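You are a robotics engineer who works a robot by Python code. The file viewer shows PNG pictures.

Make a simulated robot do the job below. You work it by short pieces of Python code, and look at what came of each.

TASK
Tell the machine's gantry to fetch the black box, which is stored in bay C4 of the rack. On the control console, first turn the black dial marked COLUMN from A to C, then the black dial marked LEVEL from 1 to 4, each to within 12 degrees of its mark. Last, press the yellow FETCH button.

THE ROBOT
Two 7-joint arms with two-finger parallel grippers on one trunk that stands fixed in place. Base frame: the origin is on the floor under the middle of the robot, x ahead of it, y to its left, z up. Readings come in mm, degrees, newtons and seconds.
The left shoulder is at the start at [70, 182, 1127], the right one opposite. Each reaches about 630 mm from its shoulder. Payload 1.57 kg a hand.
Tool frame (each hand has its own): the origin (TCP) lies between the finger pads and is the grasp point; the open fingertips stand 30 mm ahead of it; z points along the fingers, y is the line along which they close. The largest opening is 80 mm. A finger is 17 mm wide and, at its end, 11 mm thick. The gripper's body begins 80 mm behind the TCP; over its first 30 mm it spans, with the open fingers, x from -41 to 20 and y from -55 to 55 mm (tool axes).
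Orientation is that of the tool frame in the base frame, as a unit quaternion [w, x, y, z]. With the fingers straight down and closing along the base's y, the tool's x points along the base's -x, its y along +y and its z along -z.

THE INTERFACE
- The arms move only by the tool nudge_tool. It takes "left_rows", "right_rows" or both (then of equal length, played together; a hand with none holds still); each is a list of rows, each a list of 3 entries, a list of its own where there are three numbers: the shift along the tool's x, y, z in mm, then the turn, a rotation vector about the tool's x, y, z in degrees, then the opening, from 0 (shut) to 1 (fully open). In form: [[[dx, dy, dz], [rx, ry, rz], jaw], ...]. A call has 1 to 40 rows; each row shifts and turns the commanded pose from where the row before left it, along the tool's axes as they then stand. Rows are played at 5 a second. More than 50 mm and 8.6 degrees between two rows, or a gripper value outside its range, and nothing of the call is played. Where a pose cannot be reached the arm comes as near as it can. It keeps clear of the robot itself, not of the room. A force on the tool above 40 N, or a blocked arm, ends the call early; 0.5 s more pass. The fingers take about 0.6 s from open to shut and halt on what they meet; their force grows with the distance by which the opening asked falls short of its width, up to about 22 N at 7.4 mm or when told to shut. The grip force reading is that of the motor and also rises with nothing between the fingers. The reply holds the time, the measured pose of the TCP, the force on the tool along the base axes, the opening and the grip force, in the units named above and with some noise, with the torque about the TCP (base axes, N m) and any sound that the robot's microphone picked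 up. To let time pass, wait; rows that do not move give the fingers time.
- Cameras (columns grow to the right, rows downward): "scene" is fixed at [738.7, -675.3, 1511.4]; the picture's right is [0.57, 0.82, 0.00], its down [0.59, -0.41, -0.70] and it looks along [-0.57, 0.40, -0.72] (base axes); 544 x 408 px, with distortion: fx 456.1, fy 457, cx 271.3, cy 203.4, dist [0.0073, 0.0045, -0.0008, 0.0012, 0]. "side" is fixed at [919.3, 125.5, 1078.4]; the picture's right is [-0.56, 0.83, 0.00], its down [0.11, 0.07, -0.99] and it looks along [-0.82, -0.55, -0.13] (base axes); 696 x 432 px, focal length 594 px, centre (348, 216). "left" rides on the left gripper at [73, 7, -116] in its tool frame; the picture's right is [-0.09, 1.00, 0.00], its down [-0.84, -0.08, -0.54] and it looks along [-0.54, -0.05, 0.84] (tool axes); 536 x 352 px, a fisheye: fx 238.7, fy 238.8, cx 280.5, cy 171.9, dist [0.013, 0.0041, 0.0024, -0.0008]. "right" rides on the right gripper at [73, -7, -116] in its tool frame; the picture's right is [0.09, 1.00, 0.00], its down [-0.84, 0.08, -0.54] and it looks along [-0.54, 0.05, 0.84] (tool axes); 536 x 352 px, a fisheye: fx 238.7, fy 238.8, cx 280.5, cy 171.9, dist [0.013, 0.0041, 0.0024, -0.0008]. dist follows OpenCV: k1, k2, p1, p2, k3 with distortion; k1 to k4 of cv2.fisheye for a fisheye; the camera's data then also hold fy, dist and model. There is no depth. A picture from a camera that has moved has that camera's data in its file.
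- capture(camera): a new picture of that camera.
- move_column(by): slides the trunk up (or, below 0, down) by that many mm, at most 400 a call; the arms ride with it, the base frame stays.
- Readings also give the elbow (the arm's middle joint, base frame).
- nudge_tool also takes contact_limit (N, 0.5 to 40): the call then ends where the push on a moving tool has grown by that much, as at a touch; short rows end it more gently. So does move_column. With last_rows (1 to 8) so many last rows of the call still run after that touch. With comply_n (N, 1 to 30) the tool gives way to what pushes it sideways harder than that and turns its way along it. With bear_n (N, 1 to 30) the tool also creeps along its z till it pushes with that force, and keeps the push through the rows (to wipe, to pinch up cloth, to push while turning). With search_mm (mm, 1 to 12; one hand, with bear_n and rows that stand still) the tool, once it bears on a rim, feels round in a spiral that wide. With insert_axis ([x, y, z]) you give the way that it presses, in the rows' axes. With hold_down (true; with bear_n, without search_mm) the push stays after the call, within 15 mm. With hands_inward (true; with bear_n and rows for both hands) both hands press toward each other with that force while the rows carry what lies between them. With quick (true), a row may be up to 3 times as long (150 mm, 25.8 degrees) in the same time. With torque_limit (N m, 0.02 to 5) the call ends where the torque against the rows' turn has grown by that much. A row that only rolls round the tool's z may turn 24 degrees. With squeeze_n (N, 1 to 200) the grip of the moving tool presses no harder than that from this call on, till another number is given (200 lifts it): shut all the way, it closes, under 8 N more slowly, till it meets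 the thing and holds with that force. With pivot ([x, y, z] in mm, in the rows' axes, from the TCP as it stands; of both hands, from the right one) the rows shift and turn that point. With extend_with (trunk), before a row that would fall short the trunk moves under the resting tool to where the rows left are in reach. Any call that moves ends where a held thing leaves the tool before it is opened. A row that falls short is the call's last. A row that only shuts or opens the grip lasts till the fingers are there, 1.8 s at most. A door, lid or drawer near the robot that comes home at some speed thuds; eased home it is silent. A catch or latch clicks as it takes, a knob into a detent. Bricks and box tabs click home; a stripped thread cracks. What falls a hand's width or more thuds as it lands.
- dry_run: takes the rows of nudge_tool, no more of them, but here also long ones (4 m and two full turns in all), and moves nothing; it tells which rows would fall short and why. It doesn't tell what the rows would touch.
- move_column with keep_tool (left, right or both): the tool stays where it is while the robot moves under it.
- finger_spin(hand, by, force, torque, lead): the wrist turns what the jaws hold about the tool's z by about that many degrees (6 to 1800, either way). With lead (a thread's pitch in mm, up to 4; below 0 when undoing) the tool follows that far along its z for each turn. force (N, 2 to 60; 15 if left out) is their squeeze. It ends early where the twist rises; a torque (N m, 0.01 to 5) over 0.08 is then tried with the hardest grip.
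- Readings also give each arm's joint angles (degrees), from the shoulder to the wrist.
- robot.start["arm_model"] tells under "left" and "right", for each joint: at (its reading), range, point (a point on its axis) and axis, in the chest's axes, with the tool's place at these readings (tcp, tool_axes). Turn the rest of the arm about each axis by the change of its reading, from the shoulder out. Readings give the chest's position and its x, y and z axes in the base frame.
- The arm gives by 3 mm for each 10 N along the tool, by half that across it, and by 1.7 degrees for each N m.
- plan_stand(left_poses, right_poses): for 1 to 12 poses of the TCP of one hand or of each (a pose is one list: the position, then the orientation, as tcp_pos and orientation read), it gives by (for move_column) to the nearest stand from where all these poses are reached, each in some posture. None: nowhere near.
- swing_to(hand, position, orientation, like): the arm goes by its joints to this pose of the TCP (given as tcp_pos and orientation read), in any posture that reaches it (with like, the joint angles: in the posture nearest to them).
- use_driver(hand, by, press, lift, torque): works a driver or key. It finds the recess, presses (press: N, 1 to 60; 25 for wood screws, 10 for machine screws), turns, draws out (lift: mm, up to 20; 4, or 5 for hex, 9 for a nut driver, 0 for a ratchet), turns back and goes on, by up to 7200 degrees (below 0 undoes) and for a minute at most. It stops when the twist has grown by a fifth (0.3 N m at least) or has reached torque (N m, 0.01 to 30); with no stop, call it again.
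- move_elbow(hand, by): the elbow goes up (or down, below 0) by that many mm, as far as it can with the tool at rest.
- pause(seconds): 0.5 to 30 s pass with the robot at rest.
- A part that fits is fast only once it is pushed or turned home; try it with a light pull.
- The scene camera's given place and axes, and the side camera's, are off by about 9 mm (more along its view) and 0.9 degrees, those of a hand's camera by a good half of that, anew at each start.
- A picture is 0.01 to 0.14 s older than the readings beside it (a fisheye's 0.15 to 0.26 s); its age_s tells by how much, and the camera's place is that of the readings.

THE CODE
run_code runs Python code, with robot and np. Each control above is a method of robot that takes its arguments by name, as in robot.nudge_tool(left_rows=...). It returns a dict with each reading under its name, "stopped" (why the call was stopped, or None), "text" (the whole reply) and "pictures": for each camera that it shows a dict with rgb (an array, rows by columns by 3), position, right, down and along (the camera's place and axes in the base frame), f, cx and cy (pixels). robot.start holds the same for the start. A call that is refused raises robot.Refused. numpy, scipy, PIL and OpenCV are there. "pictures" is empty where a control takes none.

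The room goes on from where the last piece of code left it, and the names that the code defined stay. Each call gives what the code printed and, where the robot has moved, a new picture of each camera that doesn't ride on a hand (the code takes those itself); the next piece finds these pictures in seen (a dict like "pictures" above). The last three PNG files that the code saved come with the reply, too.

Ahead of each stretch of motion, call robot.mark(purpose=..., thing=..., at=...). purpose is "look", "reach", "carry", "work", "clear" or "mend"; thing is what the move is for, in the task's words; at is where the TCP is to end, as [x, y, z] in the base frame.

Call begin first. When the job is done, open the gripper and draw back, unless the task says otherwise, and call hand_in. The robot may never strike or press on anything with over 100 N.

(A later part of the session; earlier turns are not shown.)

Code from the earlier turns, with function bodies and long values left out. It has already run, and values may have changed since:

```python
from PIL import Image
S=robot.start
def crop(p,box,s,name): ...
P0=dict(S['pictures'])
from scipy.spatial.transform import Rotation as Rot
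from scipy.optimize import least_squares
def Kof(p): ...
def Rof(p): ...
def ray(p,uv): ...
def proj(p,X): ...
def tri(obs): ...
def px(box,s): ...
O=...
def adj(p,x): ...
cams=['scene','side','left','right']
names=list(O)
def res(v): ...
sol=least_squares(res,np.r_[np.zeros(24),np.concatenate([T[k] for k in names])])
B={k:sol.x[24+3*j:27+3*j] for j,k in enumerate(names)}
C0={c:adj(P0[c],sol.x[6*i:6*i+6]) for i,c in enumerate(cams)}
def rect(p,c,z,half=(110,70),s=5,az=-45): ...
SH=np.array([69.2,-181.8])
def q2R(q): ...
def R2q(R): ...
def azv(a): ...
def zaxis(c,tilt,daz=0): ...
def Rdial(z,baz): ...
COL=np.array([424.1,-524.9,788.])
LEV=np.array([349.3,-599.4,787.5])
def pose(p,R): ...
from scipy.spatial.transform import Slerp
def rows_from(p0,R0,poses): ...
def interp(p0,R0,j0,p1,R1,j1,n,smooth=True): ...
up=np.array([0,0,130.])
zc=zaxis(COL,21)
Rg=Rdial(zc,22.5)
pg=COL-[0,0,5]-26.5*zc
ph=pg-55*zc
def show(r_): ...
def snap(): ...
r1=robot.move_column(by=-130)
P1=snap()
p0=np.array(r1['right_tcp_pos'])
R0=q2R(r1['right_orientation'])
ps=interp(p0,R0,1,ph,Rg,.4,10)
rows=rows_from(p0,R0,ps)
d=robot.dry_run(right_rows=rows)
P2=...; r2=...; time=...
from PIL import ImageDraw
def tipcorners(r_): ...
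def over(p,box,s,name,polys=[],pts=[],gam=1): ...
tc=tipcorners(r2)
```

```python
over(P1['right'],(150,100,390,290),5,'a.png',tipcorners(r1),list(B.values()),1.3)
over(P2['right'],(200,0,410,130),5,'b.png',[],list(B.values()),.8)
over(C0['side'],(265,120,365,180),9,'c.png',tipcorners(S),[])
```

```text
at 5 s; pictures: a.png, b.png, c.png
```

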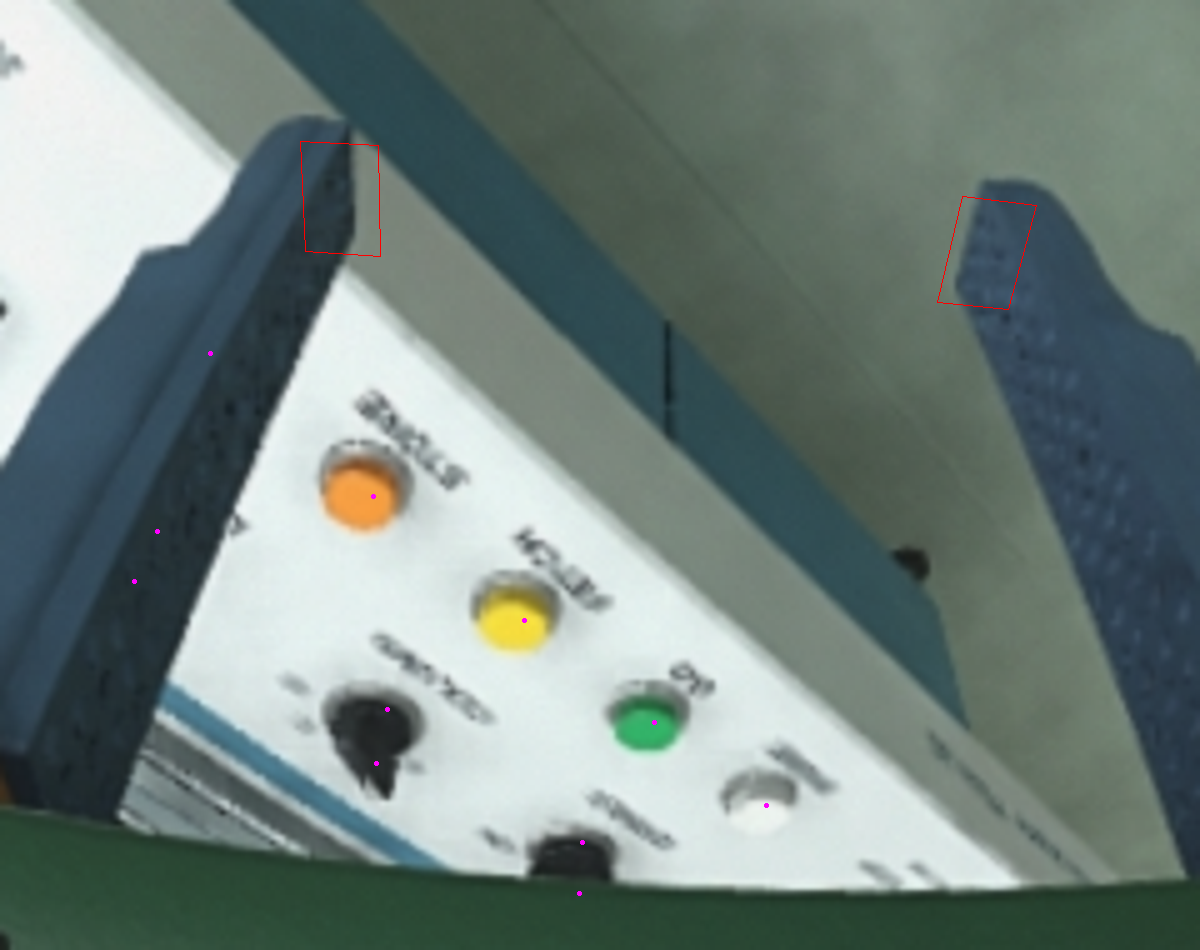

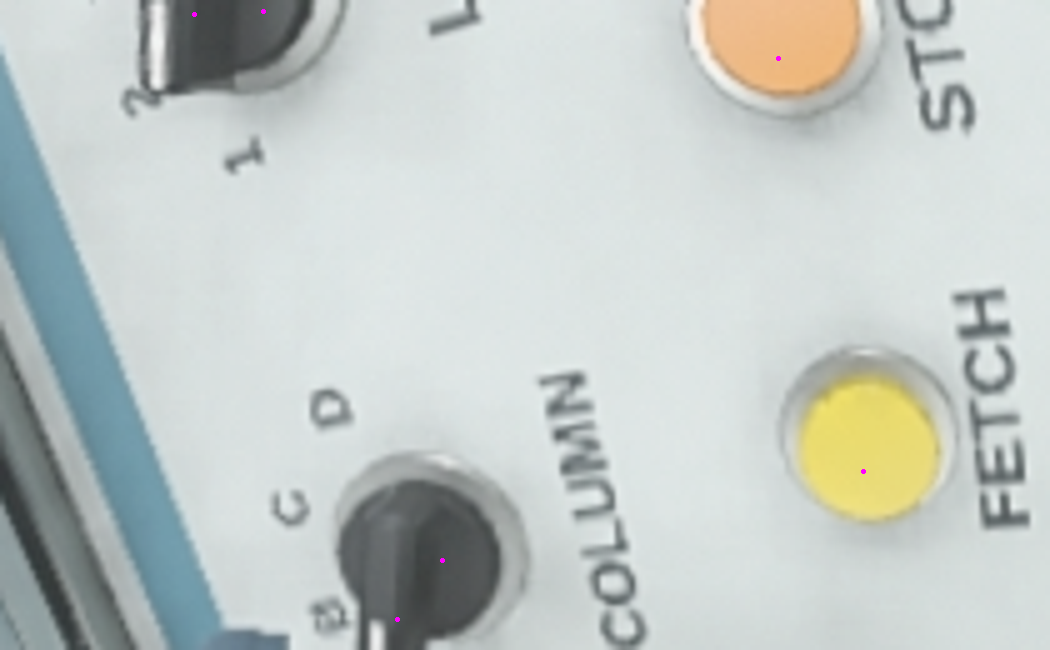

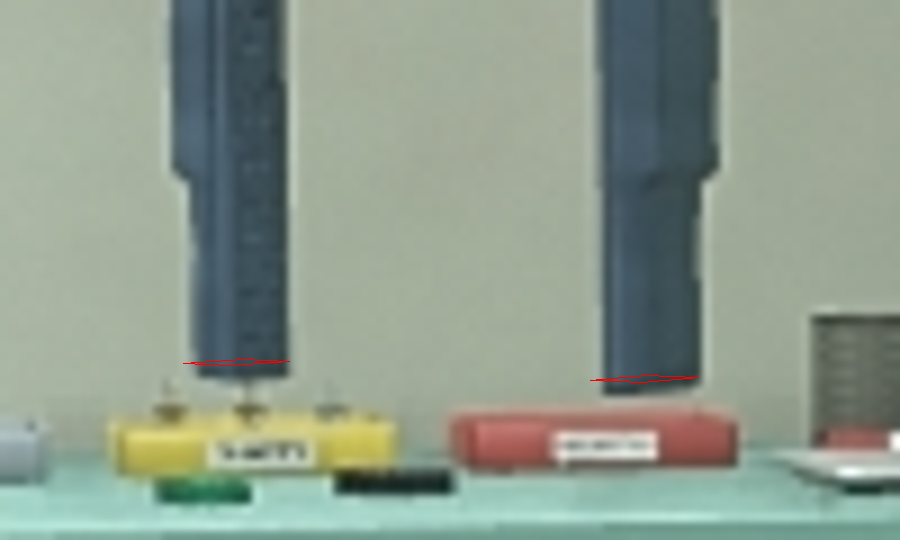

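```python
def adjc(p,x):   # error in the camera's own axes
    q=dict(p);R0_=Rof(p);R=R0_@Rot.from_rotvec(np.radians(x[3:6])).as_matrix()
    q['position']=np.array(p['position'])+R0_@x[:3];q['right'],q['down'],q['along']=R.T;return q
OBS=[]  # cam, picture, name, uv, sigma
for k,o in O.items():
    for c,uv in o.items(): OBS.append((c,P0[c],k,uv,0.4))
f=px((150,100),5)
for k,uv in dict(store=(361,499),fetch=(513,625),go=(645,728),home=(758,812),column_base=(373,718)).items(): OBS.append(('right',P1['right'],k,f(*uv),0.5))
f=px((230,60),6)
for k,uv in dict(fetch=(862,183),go=(912,604),home=(925,917),column_base=(339,302),column_top=(276,368),drives_top=(455,915)).items(): OBS.append(('right',P2['right'],k,f(*uv),0.6))
OBS.append(('right',P2['right'],'store',px((200,0),5)(781,22),0.8))
TIP=[] # cam, picture, reading, kind, side, xsign, uv, sigma
f=px((150,100),5)
TIP+=[('right',P1['right'],r1,'c',-1,1,f(350,119),.6),('right',P1['right'],r1,'c',-1,-1,f(355,232),.9),('right',P1['right'],r1,'c',1,1,f(982,180),.6),('right',P1['right'],r1,'c',1,-1,f(955,290),.9)]
f=px((230,60),6)
TIP+=[('right',P2['right'],r2,'c',-1,1,f(166,401),.6),('right',P2['right'],r2,'c',1,1,f(486,432),.6),('right',P2['right'],r2,'c',1,-1,f(462,565),.9)]
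f=px((120,270),8)
TIP+=[('side',P2['side'],r2,'m',-1,0,f(297,287),.8),('side',P2['side'],r2,'m',1,0,f(526,382),.8)]
f=px((200,290),9)
TIP+=[('scene',P2['scene'],r2,'m',-1,0,f(317,447),.6),('scene',P2['scene'],r2,'m',1,0,f(456,316),.6)]
f=px((265,120),9)
TIP+=[('side',P0['side'],S,'m',-1,0,f(243,376),.6),('side',P0['side'],S,'m',1,0,f(651,391),.6)]
sg={'scene':np.array([5,5,10,.55,.55,.55]),'side':np.array([5,5,10,.55,.55,.55]),'left':np.array([3,3,6,.35,.35,.35]),'right':np.array([3,3,6,.35,.35,.35])}
def fit(verbose=True):
    def res(v,det=False):
        out=[];X={k:v[26+3*j:29+3*j] for j,k in enumerate(names)};E={c:v[6*i:6*i+6] for i,c in enumerate(cams)};g,w=v[24:26]
        for c in cams: out+=list(E[c]/sg[c])
        out+=[g/1.5,(w-8.5)/1.]
        for c,p,k,uv,s in OBS:
            e=proj(adjc(p,E[c]),X[k])[0]-uv;out+=list(e/s)
            if det and np.abs(e/s).max()>1.5:print('  big',c,k,e)
        for c,p,r_,kind,sd_,xs,uv,s in TIP:
            o=r_['right_opening']/2
            t=np.array([xs*w,sd_*(o+g),30]) if kind=='c' else np.array([0,sd_*(o+5.5),30])
            e=proj(adjc(p,E[c]),np.array(r_['right_tcp_pos'])+q2R(r_['right_orientation'])@t)[0]-uv;out+=list(e/s)
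            if det and np.abs(e/s).max()>1.5:print('  big tip',c,kind,e)
        for n in('level','column','drives'): out+=list((X[n+'_top']-X[n+'_base'])[:2]/.5)
        for a,b in(('level_top','column_top'),('drives_top','column_top'),('level_base','column_base'),('count','home')): out.append((X[a][2]-X[b][2])/.5)
        return np.array(out)
    s_=least_squares(res,np.r_[np.zeros(25),8.5,np.concatenate([B[k] for k in names])])
    cov=np.sqrt(np.diag(np.linalg.inv(s_.jac.T@s_.jac)));res(s_.x,True)
    X={k:s_.x[26+3*j:29+3*j] for j,k in enumerate(names)};E={c:s_.x[6*i:6*i+6] for i,c in enumerate(cams)}
    print(s_.cost,s_.x[24:26]);print(s_.x[:24].reshape(4,6))
    for j,k in enumerate(names):print(k,X[k],cov[26+3*j:29+3*j])
    return X,E
X,E=fit()
pr=adjc(P2['right'],E['right'])
Image.fromarray(np.hstack([rect(pr,X['column_top'],z_,(40,40),7) for z_ in(X['column_top'][2],X['column_base'][2]-1)])).save('a.png')
```

```text
big tip right c [ 1.56 -0.41]
  big tip right c [ 1.76 -0.7 ]
  big tip right c [ 1.65 -0.91]
  big tip right c [-1.58  0.61]
  big tip right c [-1.44  0.37]
  big tip side m [-1.78 -0.64]
40.19119767748981 [0.98 8.24]
[[ -1.05   2.96  -8.87  -0.05  -0.72  -0.38]
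 [  0.42   2.13 -10.32  -0.59   0.04  -0.01]
 [ -1.84  -0.3   -7.11   0.03  -0.4    0.07]
 [ -1.3    1.42   9.86  -0.19   0.36  -0.26]]
count [ 272.04 -568.78  774.05] [0.87 0.84 0.72]
store [ 318.02 -522.82  774.45] [0.55 0.43 0.73]
fetch [ 363.57 -476.97  774.77] [0.5  0.41 0.69]
go [ 409.17 -431.06  774.32] [0.54 0.48 0.68]
home [ 455.81 -384.46  773.81] [0.63 0.57 0.66]
level_top [ 353.45 -601.11  788.21] [0.74 0.73 0.72]
column_top [ 428.11 -526.34  788.64] [0.5  0.39 0.63]
drives_top [ 502.66 -451.7   788.89] [0.64 0.54 0.65]
level_base [ 353.48 -601.25  763.43] [0.75 0.73 0.78]
column_base [ 428.24 -526.13  763.7 ] [0.51 0.39 0.71]
drives_base [ 502.86 -451.77  763.51] [0.68 0.6  0.83]
at 5 s; pictures: a.png
```

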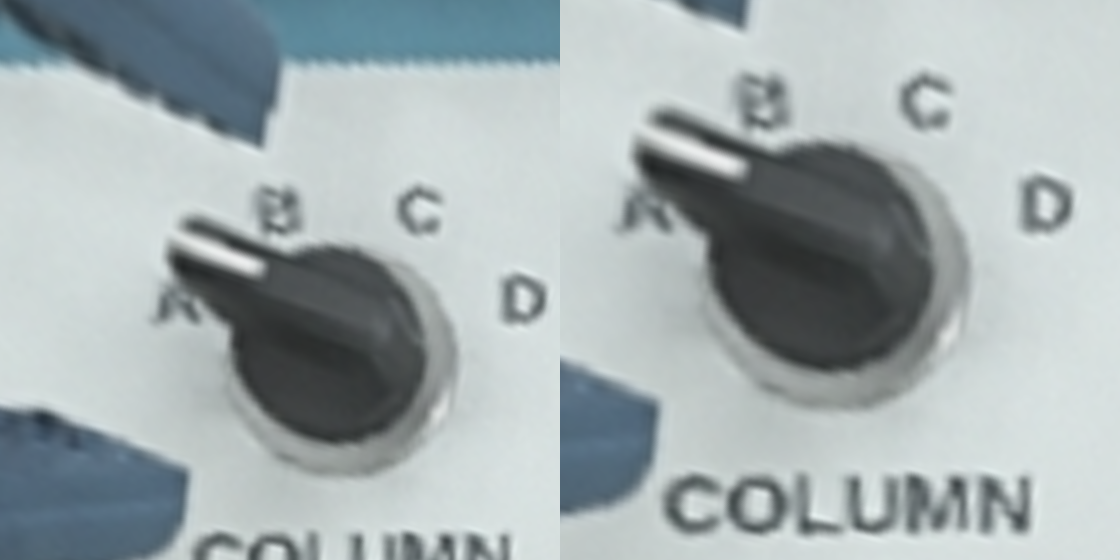

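```python
COL=np.array([428.6,-526.6,788.6]);LEV=np.array([353.9,-601.4,788.4]);FET=np.array([363.9,-477.3,774.7])
def cur(r_): return np.array(r_['right_tcp_pos']),q2R(r_['right_orientation'])
zc=zaxis(COL,22);Rg=Rdial(zc,23);pg=COL-[0,0,6]-26.5*zc
p0,R0=cur(r2)
rows=rows_from(p0,R0,interp(p0,R0,.4,pg,Rg,.3,11,False))
d=robot.dry_run(right_rows=rows);print(d['text'])
if 'every row' in d['text']:
    robot.mark(purpose='reach',thing='black dial marked COLUMN',at=pg.tolist())
    r3=robot.nudge_tool(right_rows=rows,contact_limit=6);show(r3);print(pg,np.array(R2q(Rg)).round(3).tolist())
    if r3['stopped'] is None:
        P3=snap()
        r4=robot.nudge_tool(right_rows=[[[0,0,0],[0,0,0],0]],squeeze_n=12);show(r4)
    P4=snap()
    over(P4['right'],(220,70,350,200),7,'a.png',[],[],.7)
    over(P4['side'],(120,290,220,390),9,'b.png',[],[],.8)
    over(P4['scene'],(200,310,290,400),9,'c.png')
```

```text
every row is in reach
stopped: None
   time_s 8.0
   right_tcp_pos [422.0, -520.0, 808.8]
   right_orientation [0.109, -0.195, 0.962, -0.159]
   right_ft_force [-1.5, -0.1, 1.0]
   right_ft_torque [0.0, 0.05, 0.05]
   right_opening 23.1
   right_finger_force 0.2
   right_joint angles [91.6, 22.1, 90.4, 45.2, -82.6, -69.9, -91.8]
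   right_elbow [263.0, -284.0, 1004.4]
   chest position [2.6, -3.5, 998.1]
[ 421.44 -519.73  807.17] [0.109, -0.195, 0.962, -0.157]
stopped: None
   time_s 9.2
   right_tcp_pos [422.4, -520.5, 809.0]
   right_orientation [0.108, -0.196, 0.962, -0.157]
   right_ft_force [0.2, -1.0, 2.5]
   right_mean force [0.13, -0.28, 1.98]
   right_ft_torque [0.03, -0.01, -0.01]
   right_opening 13.2
   right_finger_force 11.2
   right_joint angles [91.7, 22.3, 90.2, 44.6, -82.7, -70.1, -91.4]
   right_elbow [266.1, -285.1, 999.7]
   chest position [1.7, -2.4, 997.5]
at 9 s; pictures: scene, side, a.png, b.png, c.png
```

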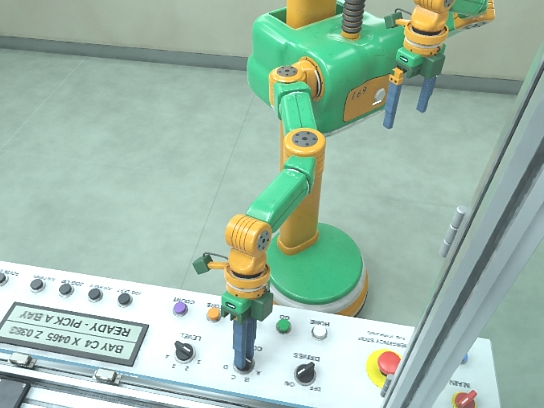

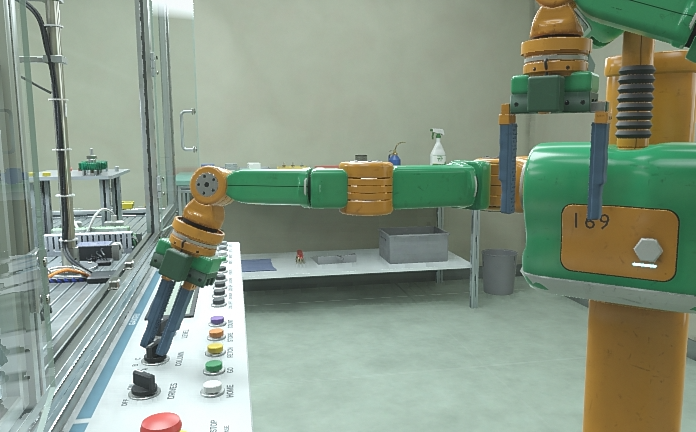

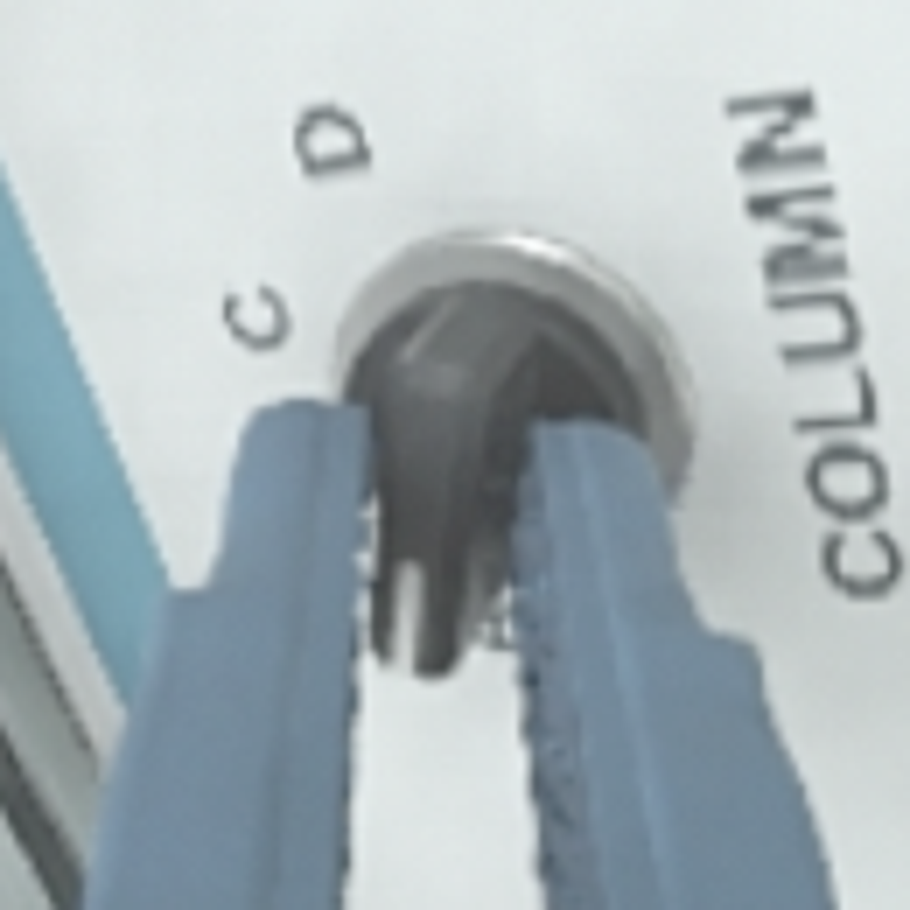

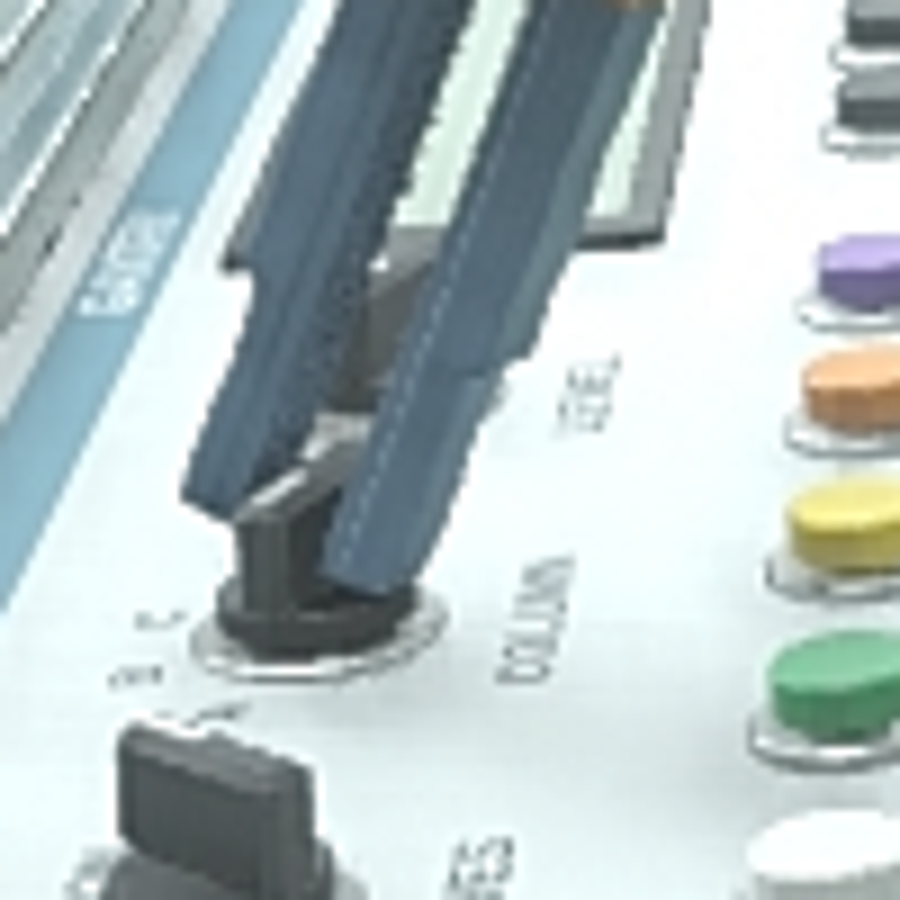

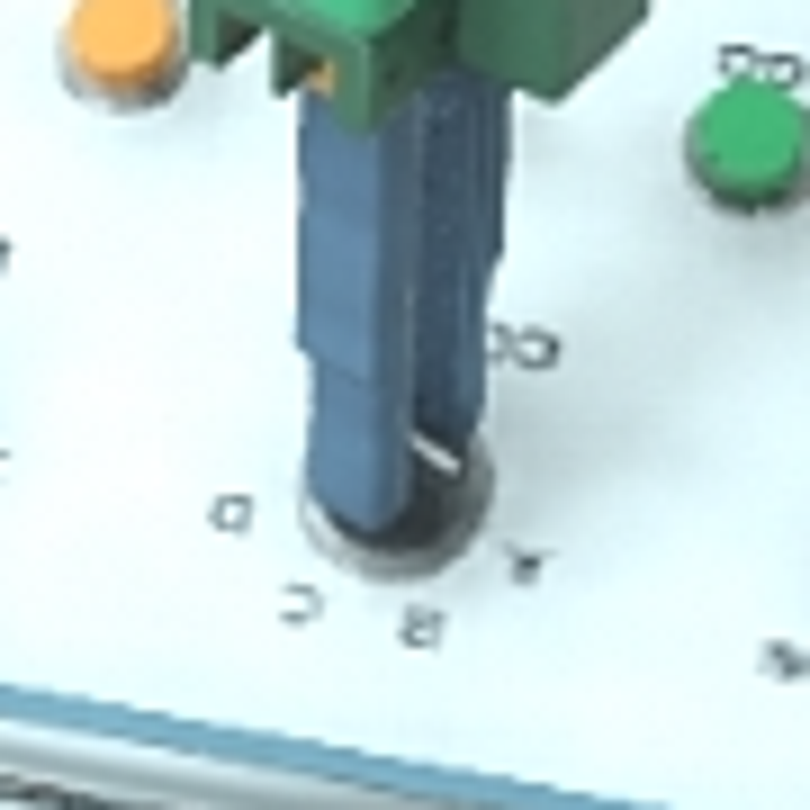

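```python
def rollrows(z,a0,a1,n):
    t=np.linspace(0,1,n+1);t=.5*t+.5*t*t*(3-2*t);Rs=[Rdial(z,a0+(a1-a0)*u) for u in t]
    return [[[0,0,0],[0,0,float(np.degrees(Rot.from_matrix(a.T@b).as_rotvec())[2])],0] for a,b in zip(Rs,Rs[1:])]
rows=rollrows(zc,23,-68.5,12);print([round(r[1][2],1) for r in rows],sum(r[1][2] for r in rows))
robot.mark(purpose='work',thing='black dial marked COLUMN',at=pg.tolist())
r5=robot.nudge_tool(right_rows=rows,torque_limit=0.8);print(r5['text'])
time.sleep(.3)
P5=snap()
pr=adjc(P5['right'],E['right']);psn=adjc(P5['scene'],E['scene'])
Image.fromarray(np.vstack([np.hstack([rect(p_,COL,z_,(40,40),6) for z_ in(788.6,762.7)]) for p_ in(pr,psn)])).save('c.png')
over(P5['right'],(220,70,350,200),7,'a.png',[],[],.7)
over(P5['side'],(120,290,220,390),9,'b.png',[],[],.8)
```

```text
[4.7, 6.3, 7.6, 8.5, 9.1, 9.5, 9.5, 9.2, 8.5, 7.6, 6.3, 4.7] 91.49956506221395
time_s: 12.0
left_tcp_pos: [274.8, -48.7, 1012.8]
left_orientation: [-0.001, -0.001, 1.0, 0.001]
left_ft_force: [0.4, 0.4, 0.1]
left_ft_torque: [0.01, -0.01, -0.02]
left_opening: 80.1
left_finger_force: 0.0
left_joint angles: [130.1, -6.5, -77.8, 65.1, -54.5, 110.6, -97.3]
left_elbow: [231.5, 134.2, 1139.3]
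right_tcp_pos: [421.3, -519.9, 809.0]
right_orientation: [0.188, 0.552, 0.812, -0.034]
right_ft_force: [-0.4, -4.1, 2.2]
right_ft_torque: [-0.26, 0.19, -0.01]
right_opening: 10.9
right_finger_force: 11.3
right_joint angles: [92.7, 22.3, 92.7, 44.6, -85.6, -68.7, -0.1]
right_elbow: [263.6, -285.1, 1006.8]
right joints allow a turn about the tool's z of: [170.0, -170.0]
trunk travel left (down, up): [-634.0, 306.0]
chest position: [2.1, -3.2, 999.0]
chest axes: [[1.0, -0.0001, -0.0019], [0.0001, 1.0, 0.0028], [0.0019, -0.0028, 1.0]]
heard: click, click
at 12 s; pictures: scene, side, c.png, a.png, b.png
```

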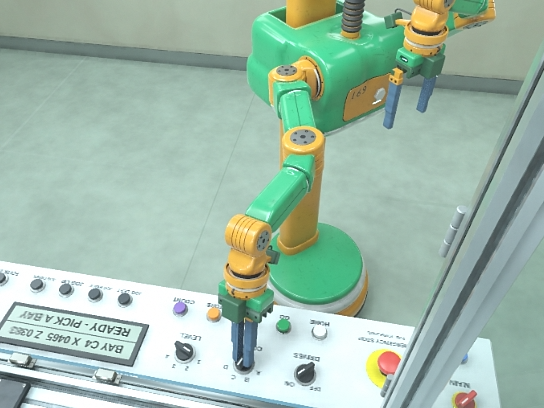

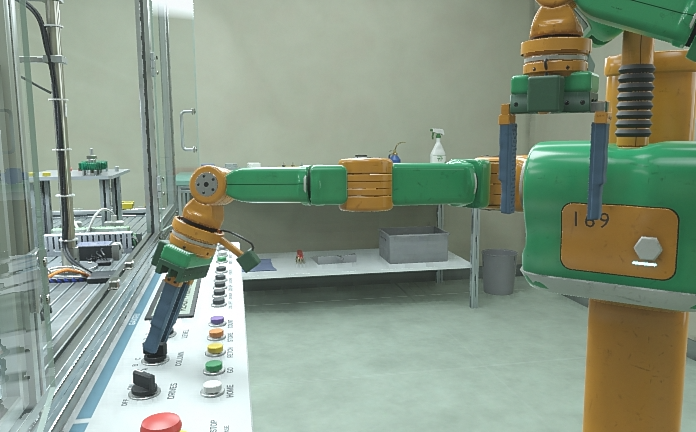

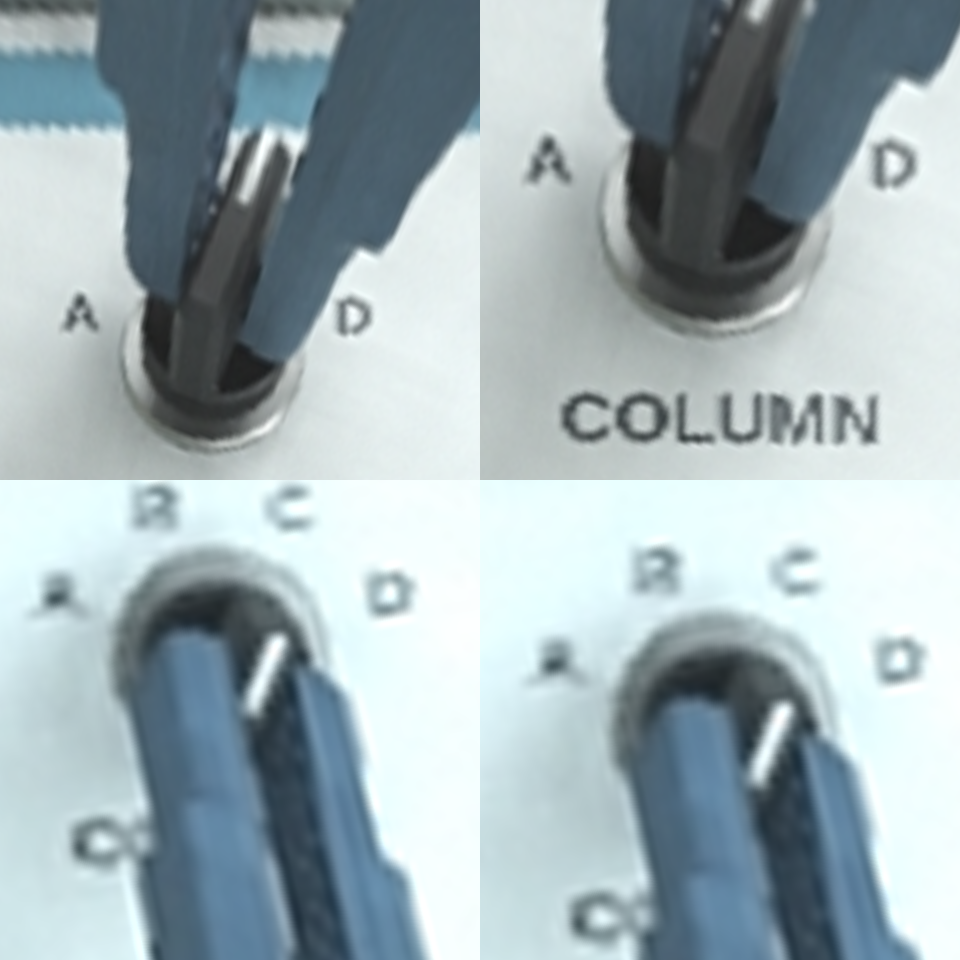

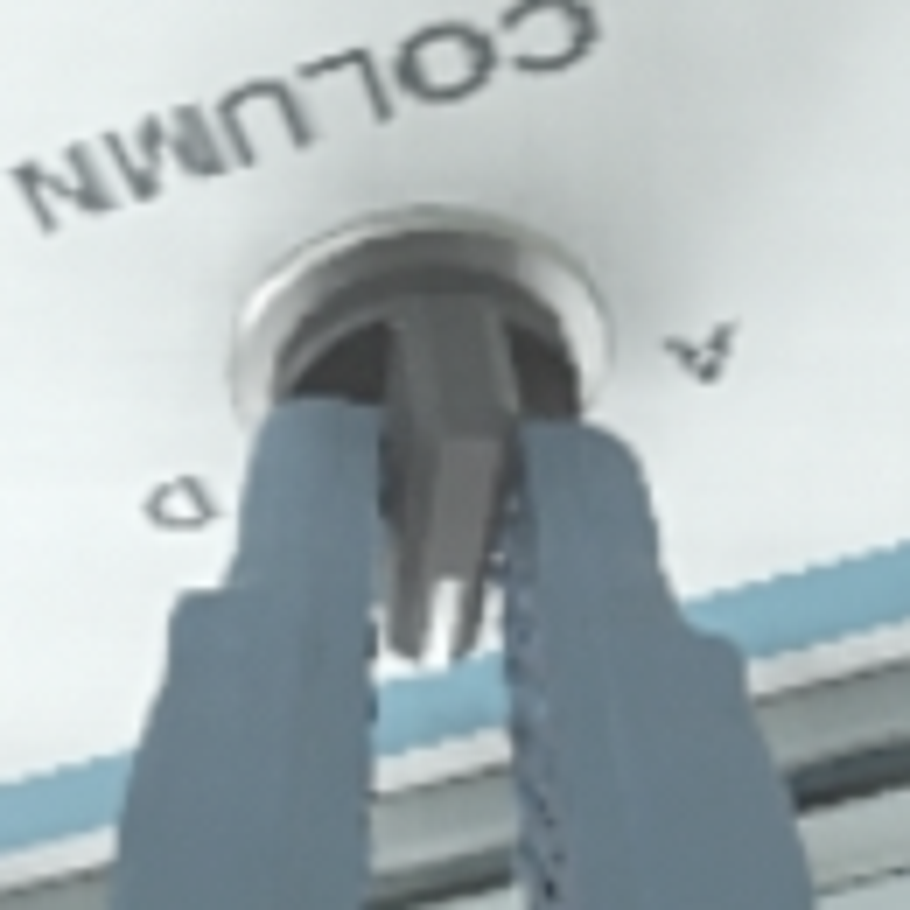

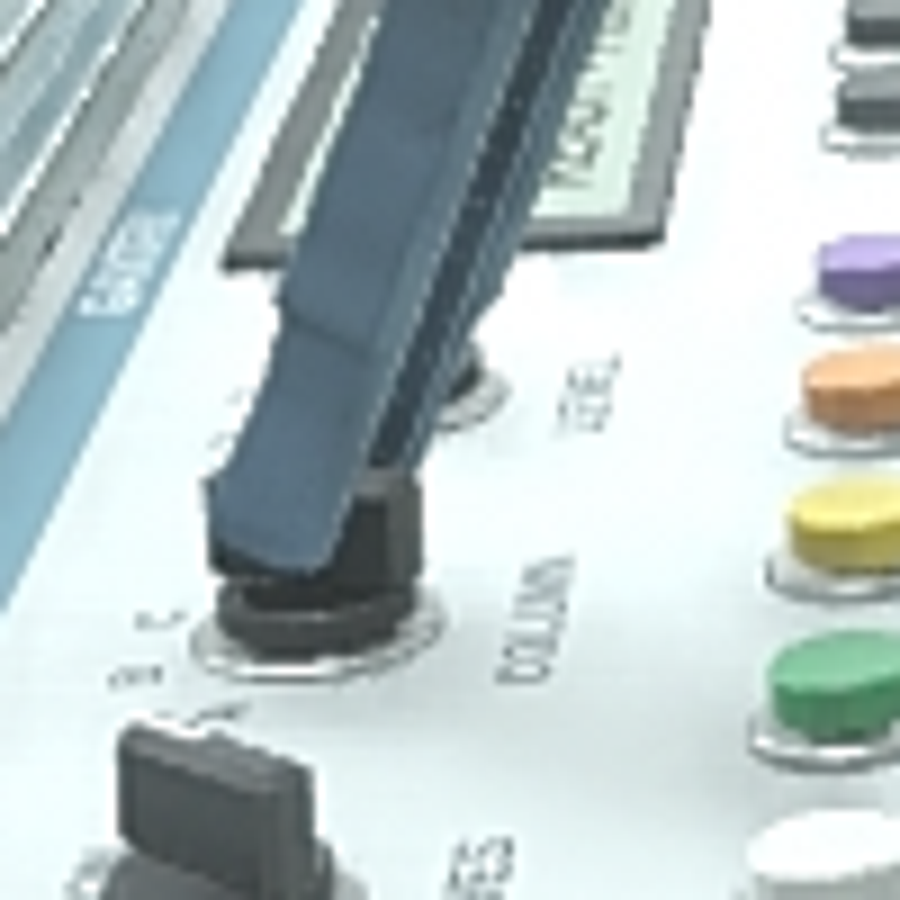

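```python
zl=zaxis(LEV,23);Rl=Rdial(zl,23);pl=LEV-[0,0,5]-26.5*zl
def bez(P,t):
    P=[np.array(p,float) for p in P]
    while len(P)>1:P=[a+(b-a)*t for a,b in zip(P,P[1:])]
    return P[0]
robot.mark(purpose='clear',thing='black dial marked COLUMN',at=pg.tolist())
r6=robot.nudge_tool(right_rows=[[[0,0,0],[0,0,0],.33]]);show(r6)
p0,R0=cur(r6)
pa=p0-24*zc;pb=pl-28*zl
ps=[(p0-10*zc,R0,.33),(pa,R0,.33)]
sl=Slerp([0,1],Rot.from_matrix([R0,Rl]));n=12
for i in range(1,n+1):
    t=i/n;ps.append((bez([pa,pa-30*zc,pb-24*zl,pb],t),sl(t).as_matrix(),.33))
rows=rows_from(p0,R0,ps)
d=robot.dry_run(right_rows=rows);print(d['text'])
if 'every row' in d['text'] and r6['right_opening']>22:
    robot.mark(purpose='reach',thing='black dial marked LEVEL',at=pl.tolist())
    r7=robot.nudge_tool(right_rows=rows);show(r7);print(pb,np.array(R2q(Rl)).round(3).tolist(),'heard' in r7['text'])
    time.sleep(.3);P7=snap()
    pr=adjc(P7['right'],E['right']);psn=adjc(P7['scene'],E['scene'])
    Image.fromarray(np.hstack([rect(pr,LEV,z_,(40,40),6) for z_ in(788.6,762.7)])).save('a.png')
    Image.fromarray(rect(psn,(COL+LEV)/2,762.7,(110,50))).save('c.png')
    over(adjc(P7['side'],E['side']),(120,280,220,380),9,'b.png',tipcorners(r7),[COL,LEV,FET],.8)
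```

```text
stopped: None
   time_s 13.4
   right_tcp_pos [421.4, -519.3, 810.1]
   right_orientation [0.187, 0.552, 0.812, -0.039]
   right_ft_force [0.2, -0.1, -0.4]
   right_mean force [0.08, 0.06, -0.22]
   right_ft_torque [0.0, -0.02, 0.0]
   right_opening 26.8
   right_finger_force 0.0
   right_joint angles [92.6, 22.0, 92.4, 44.9, -85.7, -68.6, 0.0]
   right_elbow [264.4, -285.4, 1007.8]
   chest position [3.1, -2.2, 999.6]
every row is in reach
stopped: None
   time_s 16.8
   right_tcp_pos [341.7, -585.2, 831.0]
   right_orientation [0.085, -0.194, 0.961, -0.179]
   right_ft_force [-0.3, 0.0, -0.1]
   right_ft_torque [-0.02, 0.0, 0.01]
   right_opening 26.8
   right_finger_force 0.1
   right_joint angles [95.3, 33.3, 88.0, 48.5, -82.3, -72.0, -106.3]
   right_elbow [240.0, -320.8, 1018.2]
   chest position [2.8, -2.5, 999.9]
[ 341.94 -583.78  833.57] [0.077, -0.195, 0.96, -0.184] False
at 17 s; pictures: scene, side, a.png, c.png, b.png
```

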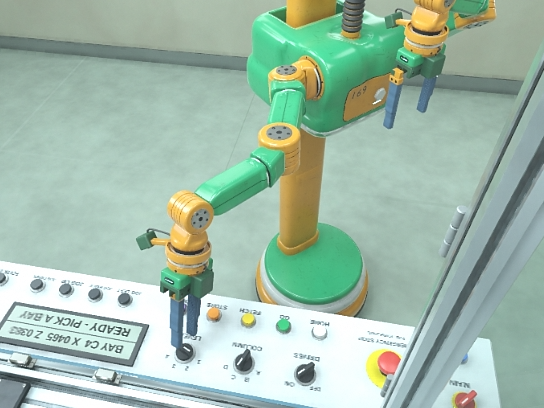

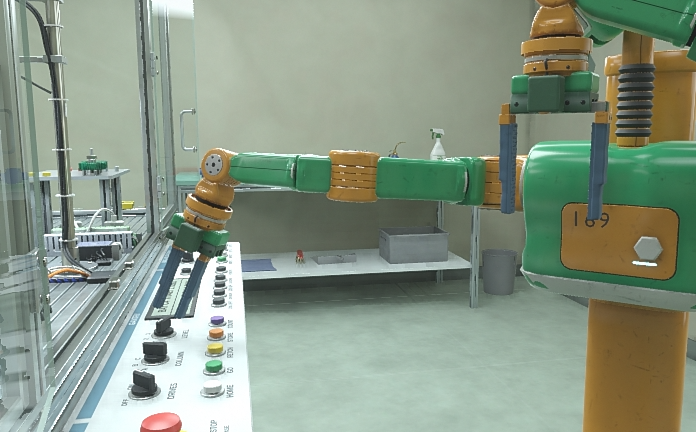

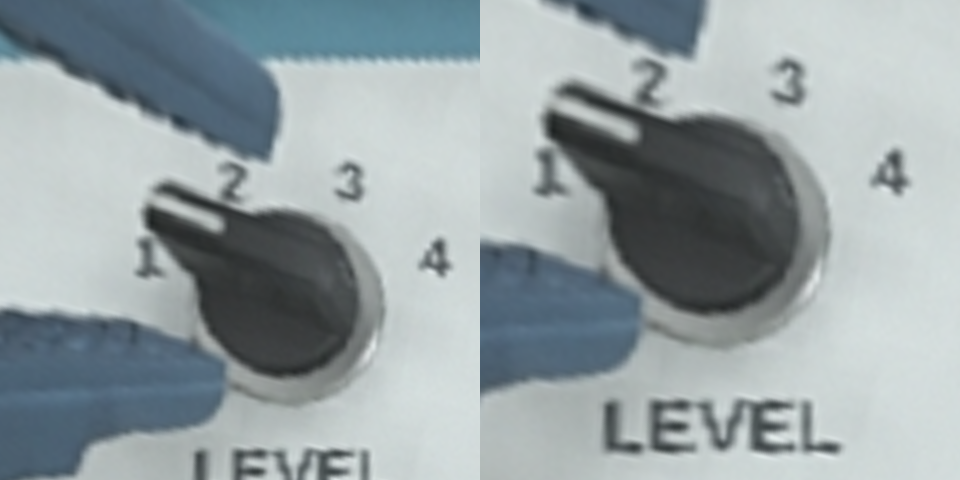

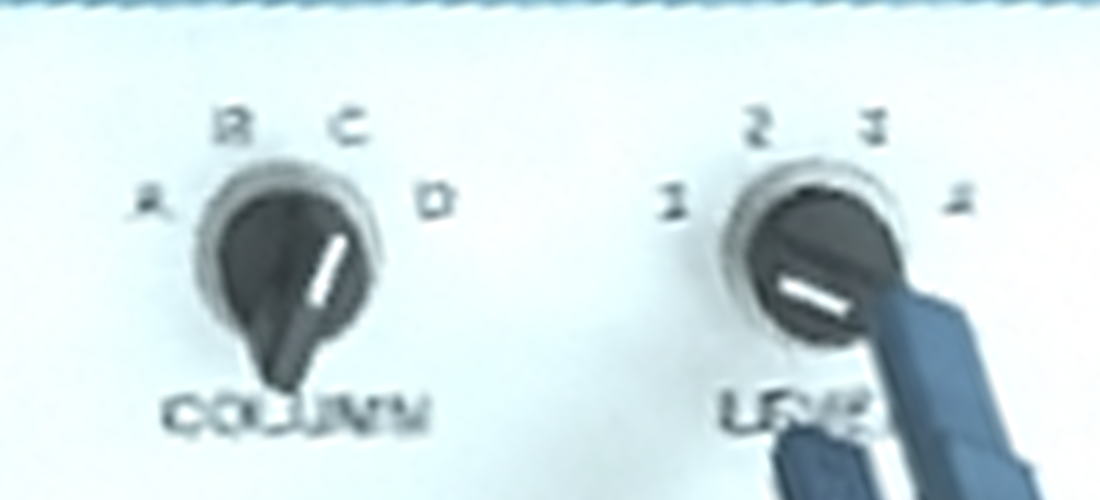

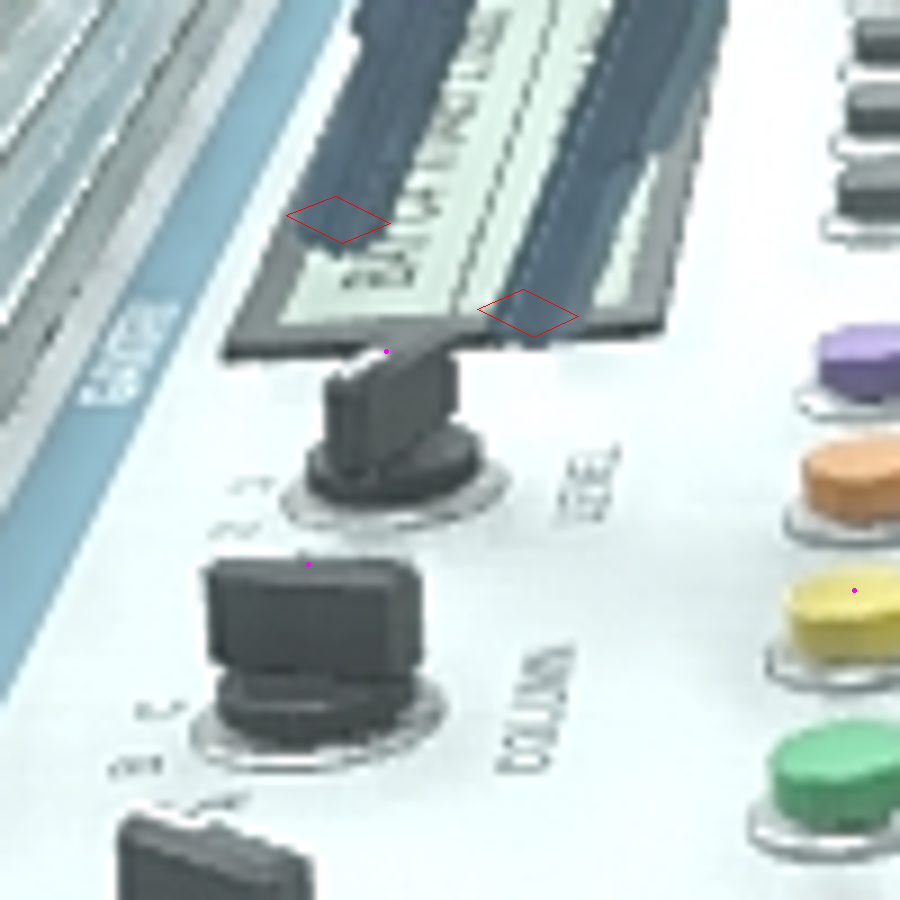

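```python
pl2=pl+0.7*azv(-45)+0.5*azv(45)+[0,0,0.5]
p0,R0=cur(r7)
rows=rows_from(p0,R0,interp(p0,R0,.33,pl2,Rl,.29,5,False))
d=robot.dry_run(right_rows=rows);print(d['text'])
if 'every row' in d['text']:
    robot.mark(purpose='reach',thing='black dial marked LEVEL',at=pl2.tolist())
    r8=robot.nudge_tool(right_rows=rows,contact_limit=6);show(r8);print(pl2)
    if r8['stopped'] is None:
        r9=robot.nudge_tool(right_rows=[[[0,0,0],[0,0,0],0]],squeeze_n=12);show(r9)
    P9=snap()
    over(P9['right'],(220,70,350,200),7,'a.png',[],[],.7)
    over(P9['side'],(120,280,220,380),9,'b.png',[],[],.8)
```

```text
every row is in reach
stopped: None
   time_s 18.2
   right_tcp_pos [348.7, -591.3, 809.0]
   right_orientation [0.075, -0.195, 0.96, -0.187]
   right_ft_force [-1.4, 1.4, 4.3]
   right_ft_torque [0.05, 0.02, -0.01]
   right_opening 23.7
   right_finger_force 0.1
   right_joint angles [90.4, 37.0, 89.3, 38.8, -81.8, -68.6, -100.3]
   right_elbow [229.1, -329.2, 1000.9]
   chest position [0.5, -1.7, 1000.0]
[ 348.93 -592.97  808.29]
stopped: None
   time_s 19.6
   right_tcp_pos [349.0, -591.7, 809.0]
   right_orientation [0.075, -0.196, 0.96, -0.183]
   right_ft_force [0.8, 1.3, 5.2]
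   right_mean force [-0.67, 1.37, 4.04]
   right_ft_torque [0.1, 0.1, -0.03]
   right_opening 13.7
   right_finger_force 11.8
   right_joint angles [90.5, 38.0, 89.0, 37.0, -81.9, -69.0, -99.4]
   right_elbow [226.9, -333.2, 1002.8]
   chest position [1.1, -1.1, 999.8]
at 20 s; pictures: scene, side, a.png, b.png
```

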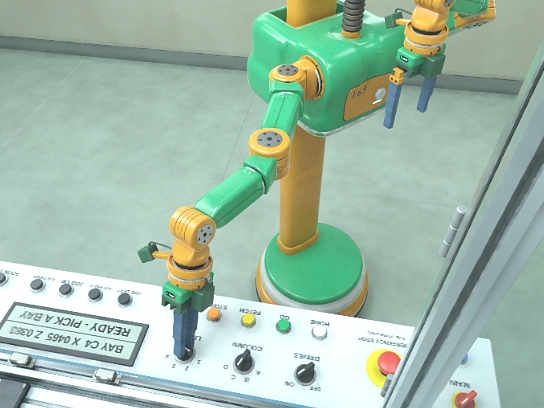

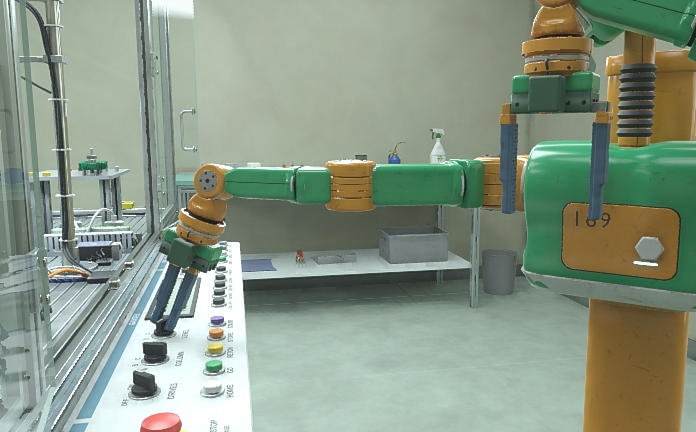

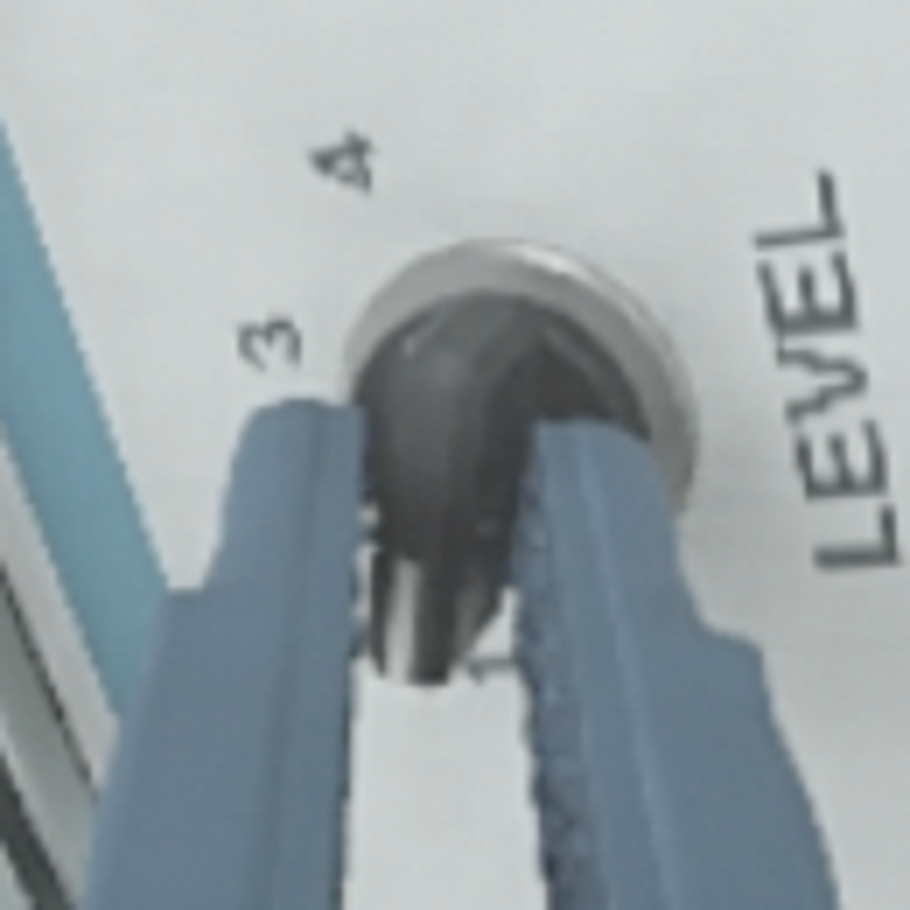

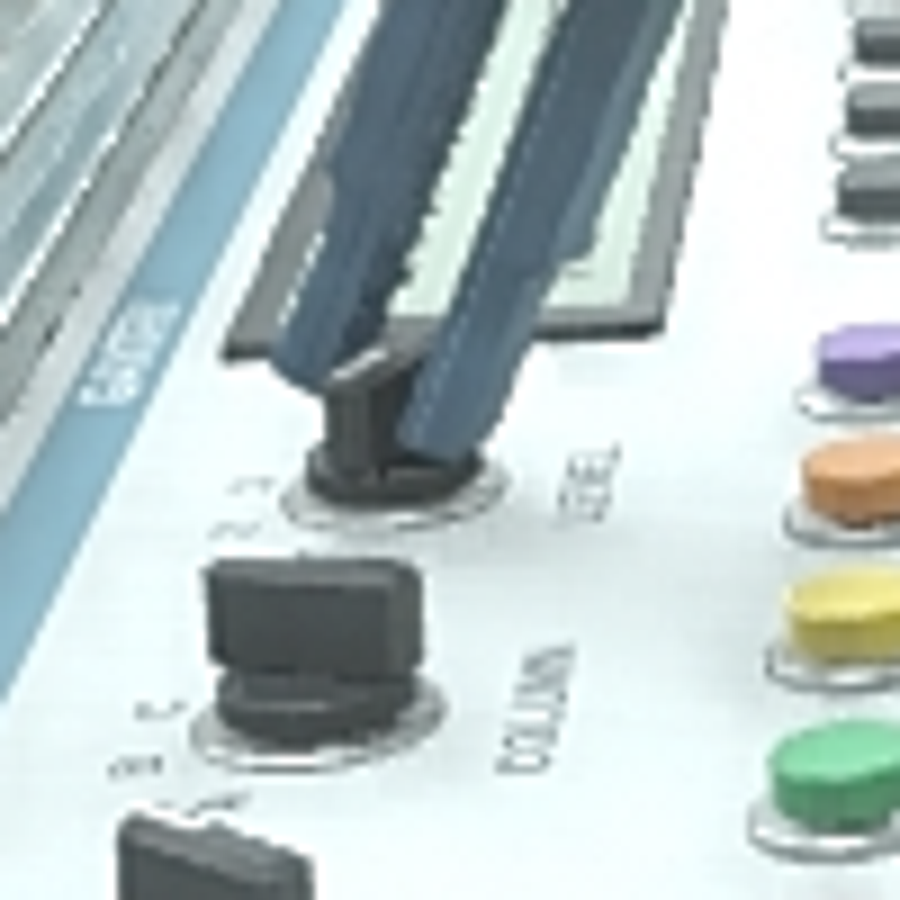

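```python
n=21;t=np.linspace(0,1,n+1);t=.6*t+.4*t*t*(3-2*t)
ps=[(pl2+np.array([0,0,1.5*min(1,i/2)]),Rdial(zl,23+(-112.5-23)*u),0) for i,u in enumerate(t)][1:]
rows=rows_from(pl2,Rl,ps)
rows=[[np.round(a,3).tolist(),np.round(b,3).tolist(),j] for a,b,j in rows]
print(max(r[1][2] for r in rows),sum(r[1][2] for r in rows))
d=robot.dry_run(right_rows=rows);print(d['text'])
if 'every row' in d['text']:
    robot.mark(purpose='work',thing='black dial marked LEVEL',at=ps[-1][0].tolist())
    r10=robot.nudge_tool(right_rows=rows,torque_limit=0.8);print(r10['text'])
    time.sleep(.3);P10=snap()
    pr=adjc(P10['right'],E['right']);psn=adjc(P10['scene'],E['scene'])
    Image.fromarray(np.vstack([np.hstack([rect(p_,LEV,z_,(40,40),6) for z_ in(788.6,762.7)]) for p_ in(pr,psn)])).save('c.png')
    over(P10['right'],(0,0,536,352),2,'a.png',[],[],.8)
```

```text
7.759 135.43
every row is in reach
time_s: 24.2
left_tcp_pos: [274.5, -47.9, 1013.1]
left_orientation: [-0.001, -0.001, 1.0, 0.001]
left_ft_force: [-0.5, -0.3, -1.1]
left_ft_torque: [0.03, -0.03, -0.01]
left_opening: 80.1
left_finger_force: 0.0
left_joint angles: [130.1, -6.5, -78.0, 64.8, -54.5, 110.5, -97.6]
left_elbow: [229.2, 134.4, 1140.9]
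right_tcp_pos: [348.1, -592.4, 809.8]
right_orientation: [0.199, 0.815, 0.544, -0.008]
right_ft_force: [-4.7, -3.4, 2.9]
right_ft_torque: [-0.16, 0.27, -0.02]
right_opening: 12.7
right_finger_force: 13.9
right_joint angles: [91.0, 36.9, 89.2, 38.1, -83.5, -68.6, 36.1]
right_elbow: [229.0, -331.8, 1003.7]
right joints allow a turn about the tool's z of: [130.0, -210.0]
trunk travel left (down, up): [-636.0, 304.0]
chest position: [1.1, -2.9, 998.9]
chest axes: [[1.0, -0.0001, -0.0009], [0.0001, 1.0, 0.0031], [0.0009, -0.0031, 1.0]]
heard: click, click, click
at 24 s; pictures: scene, side, c.png, a.png
```

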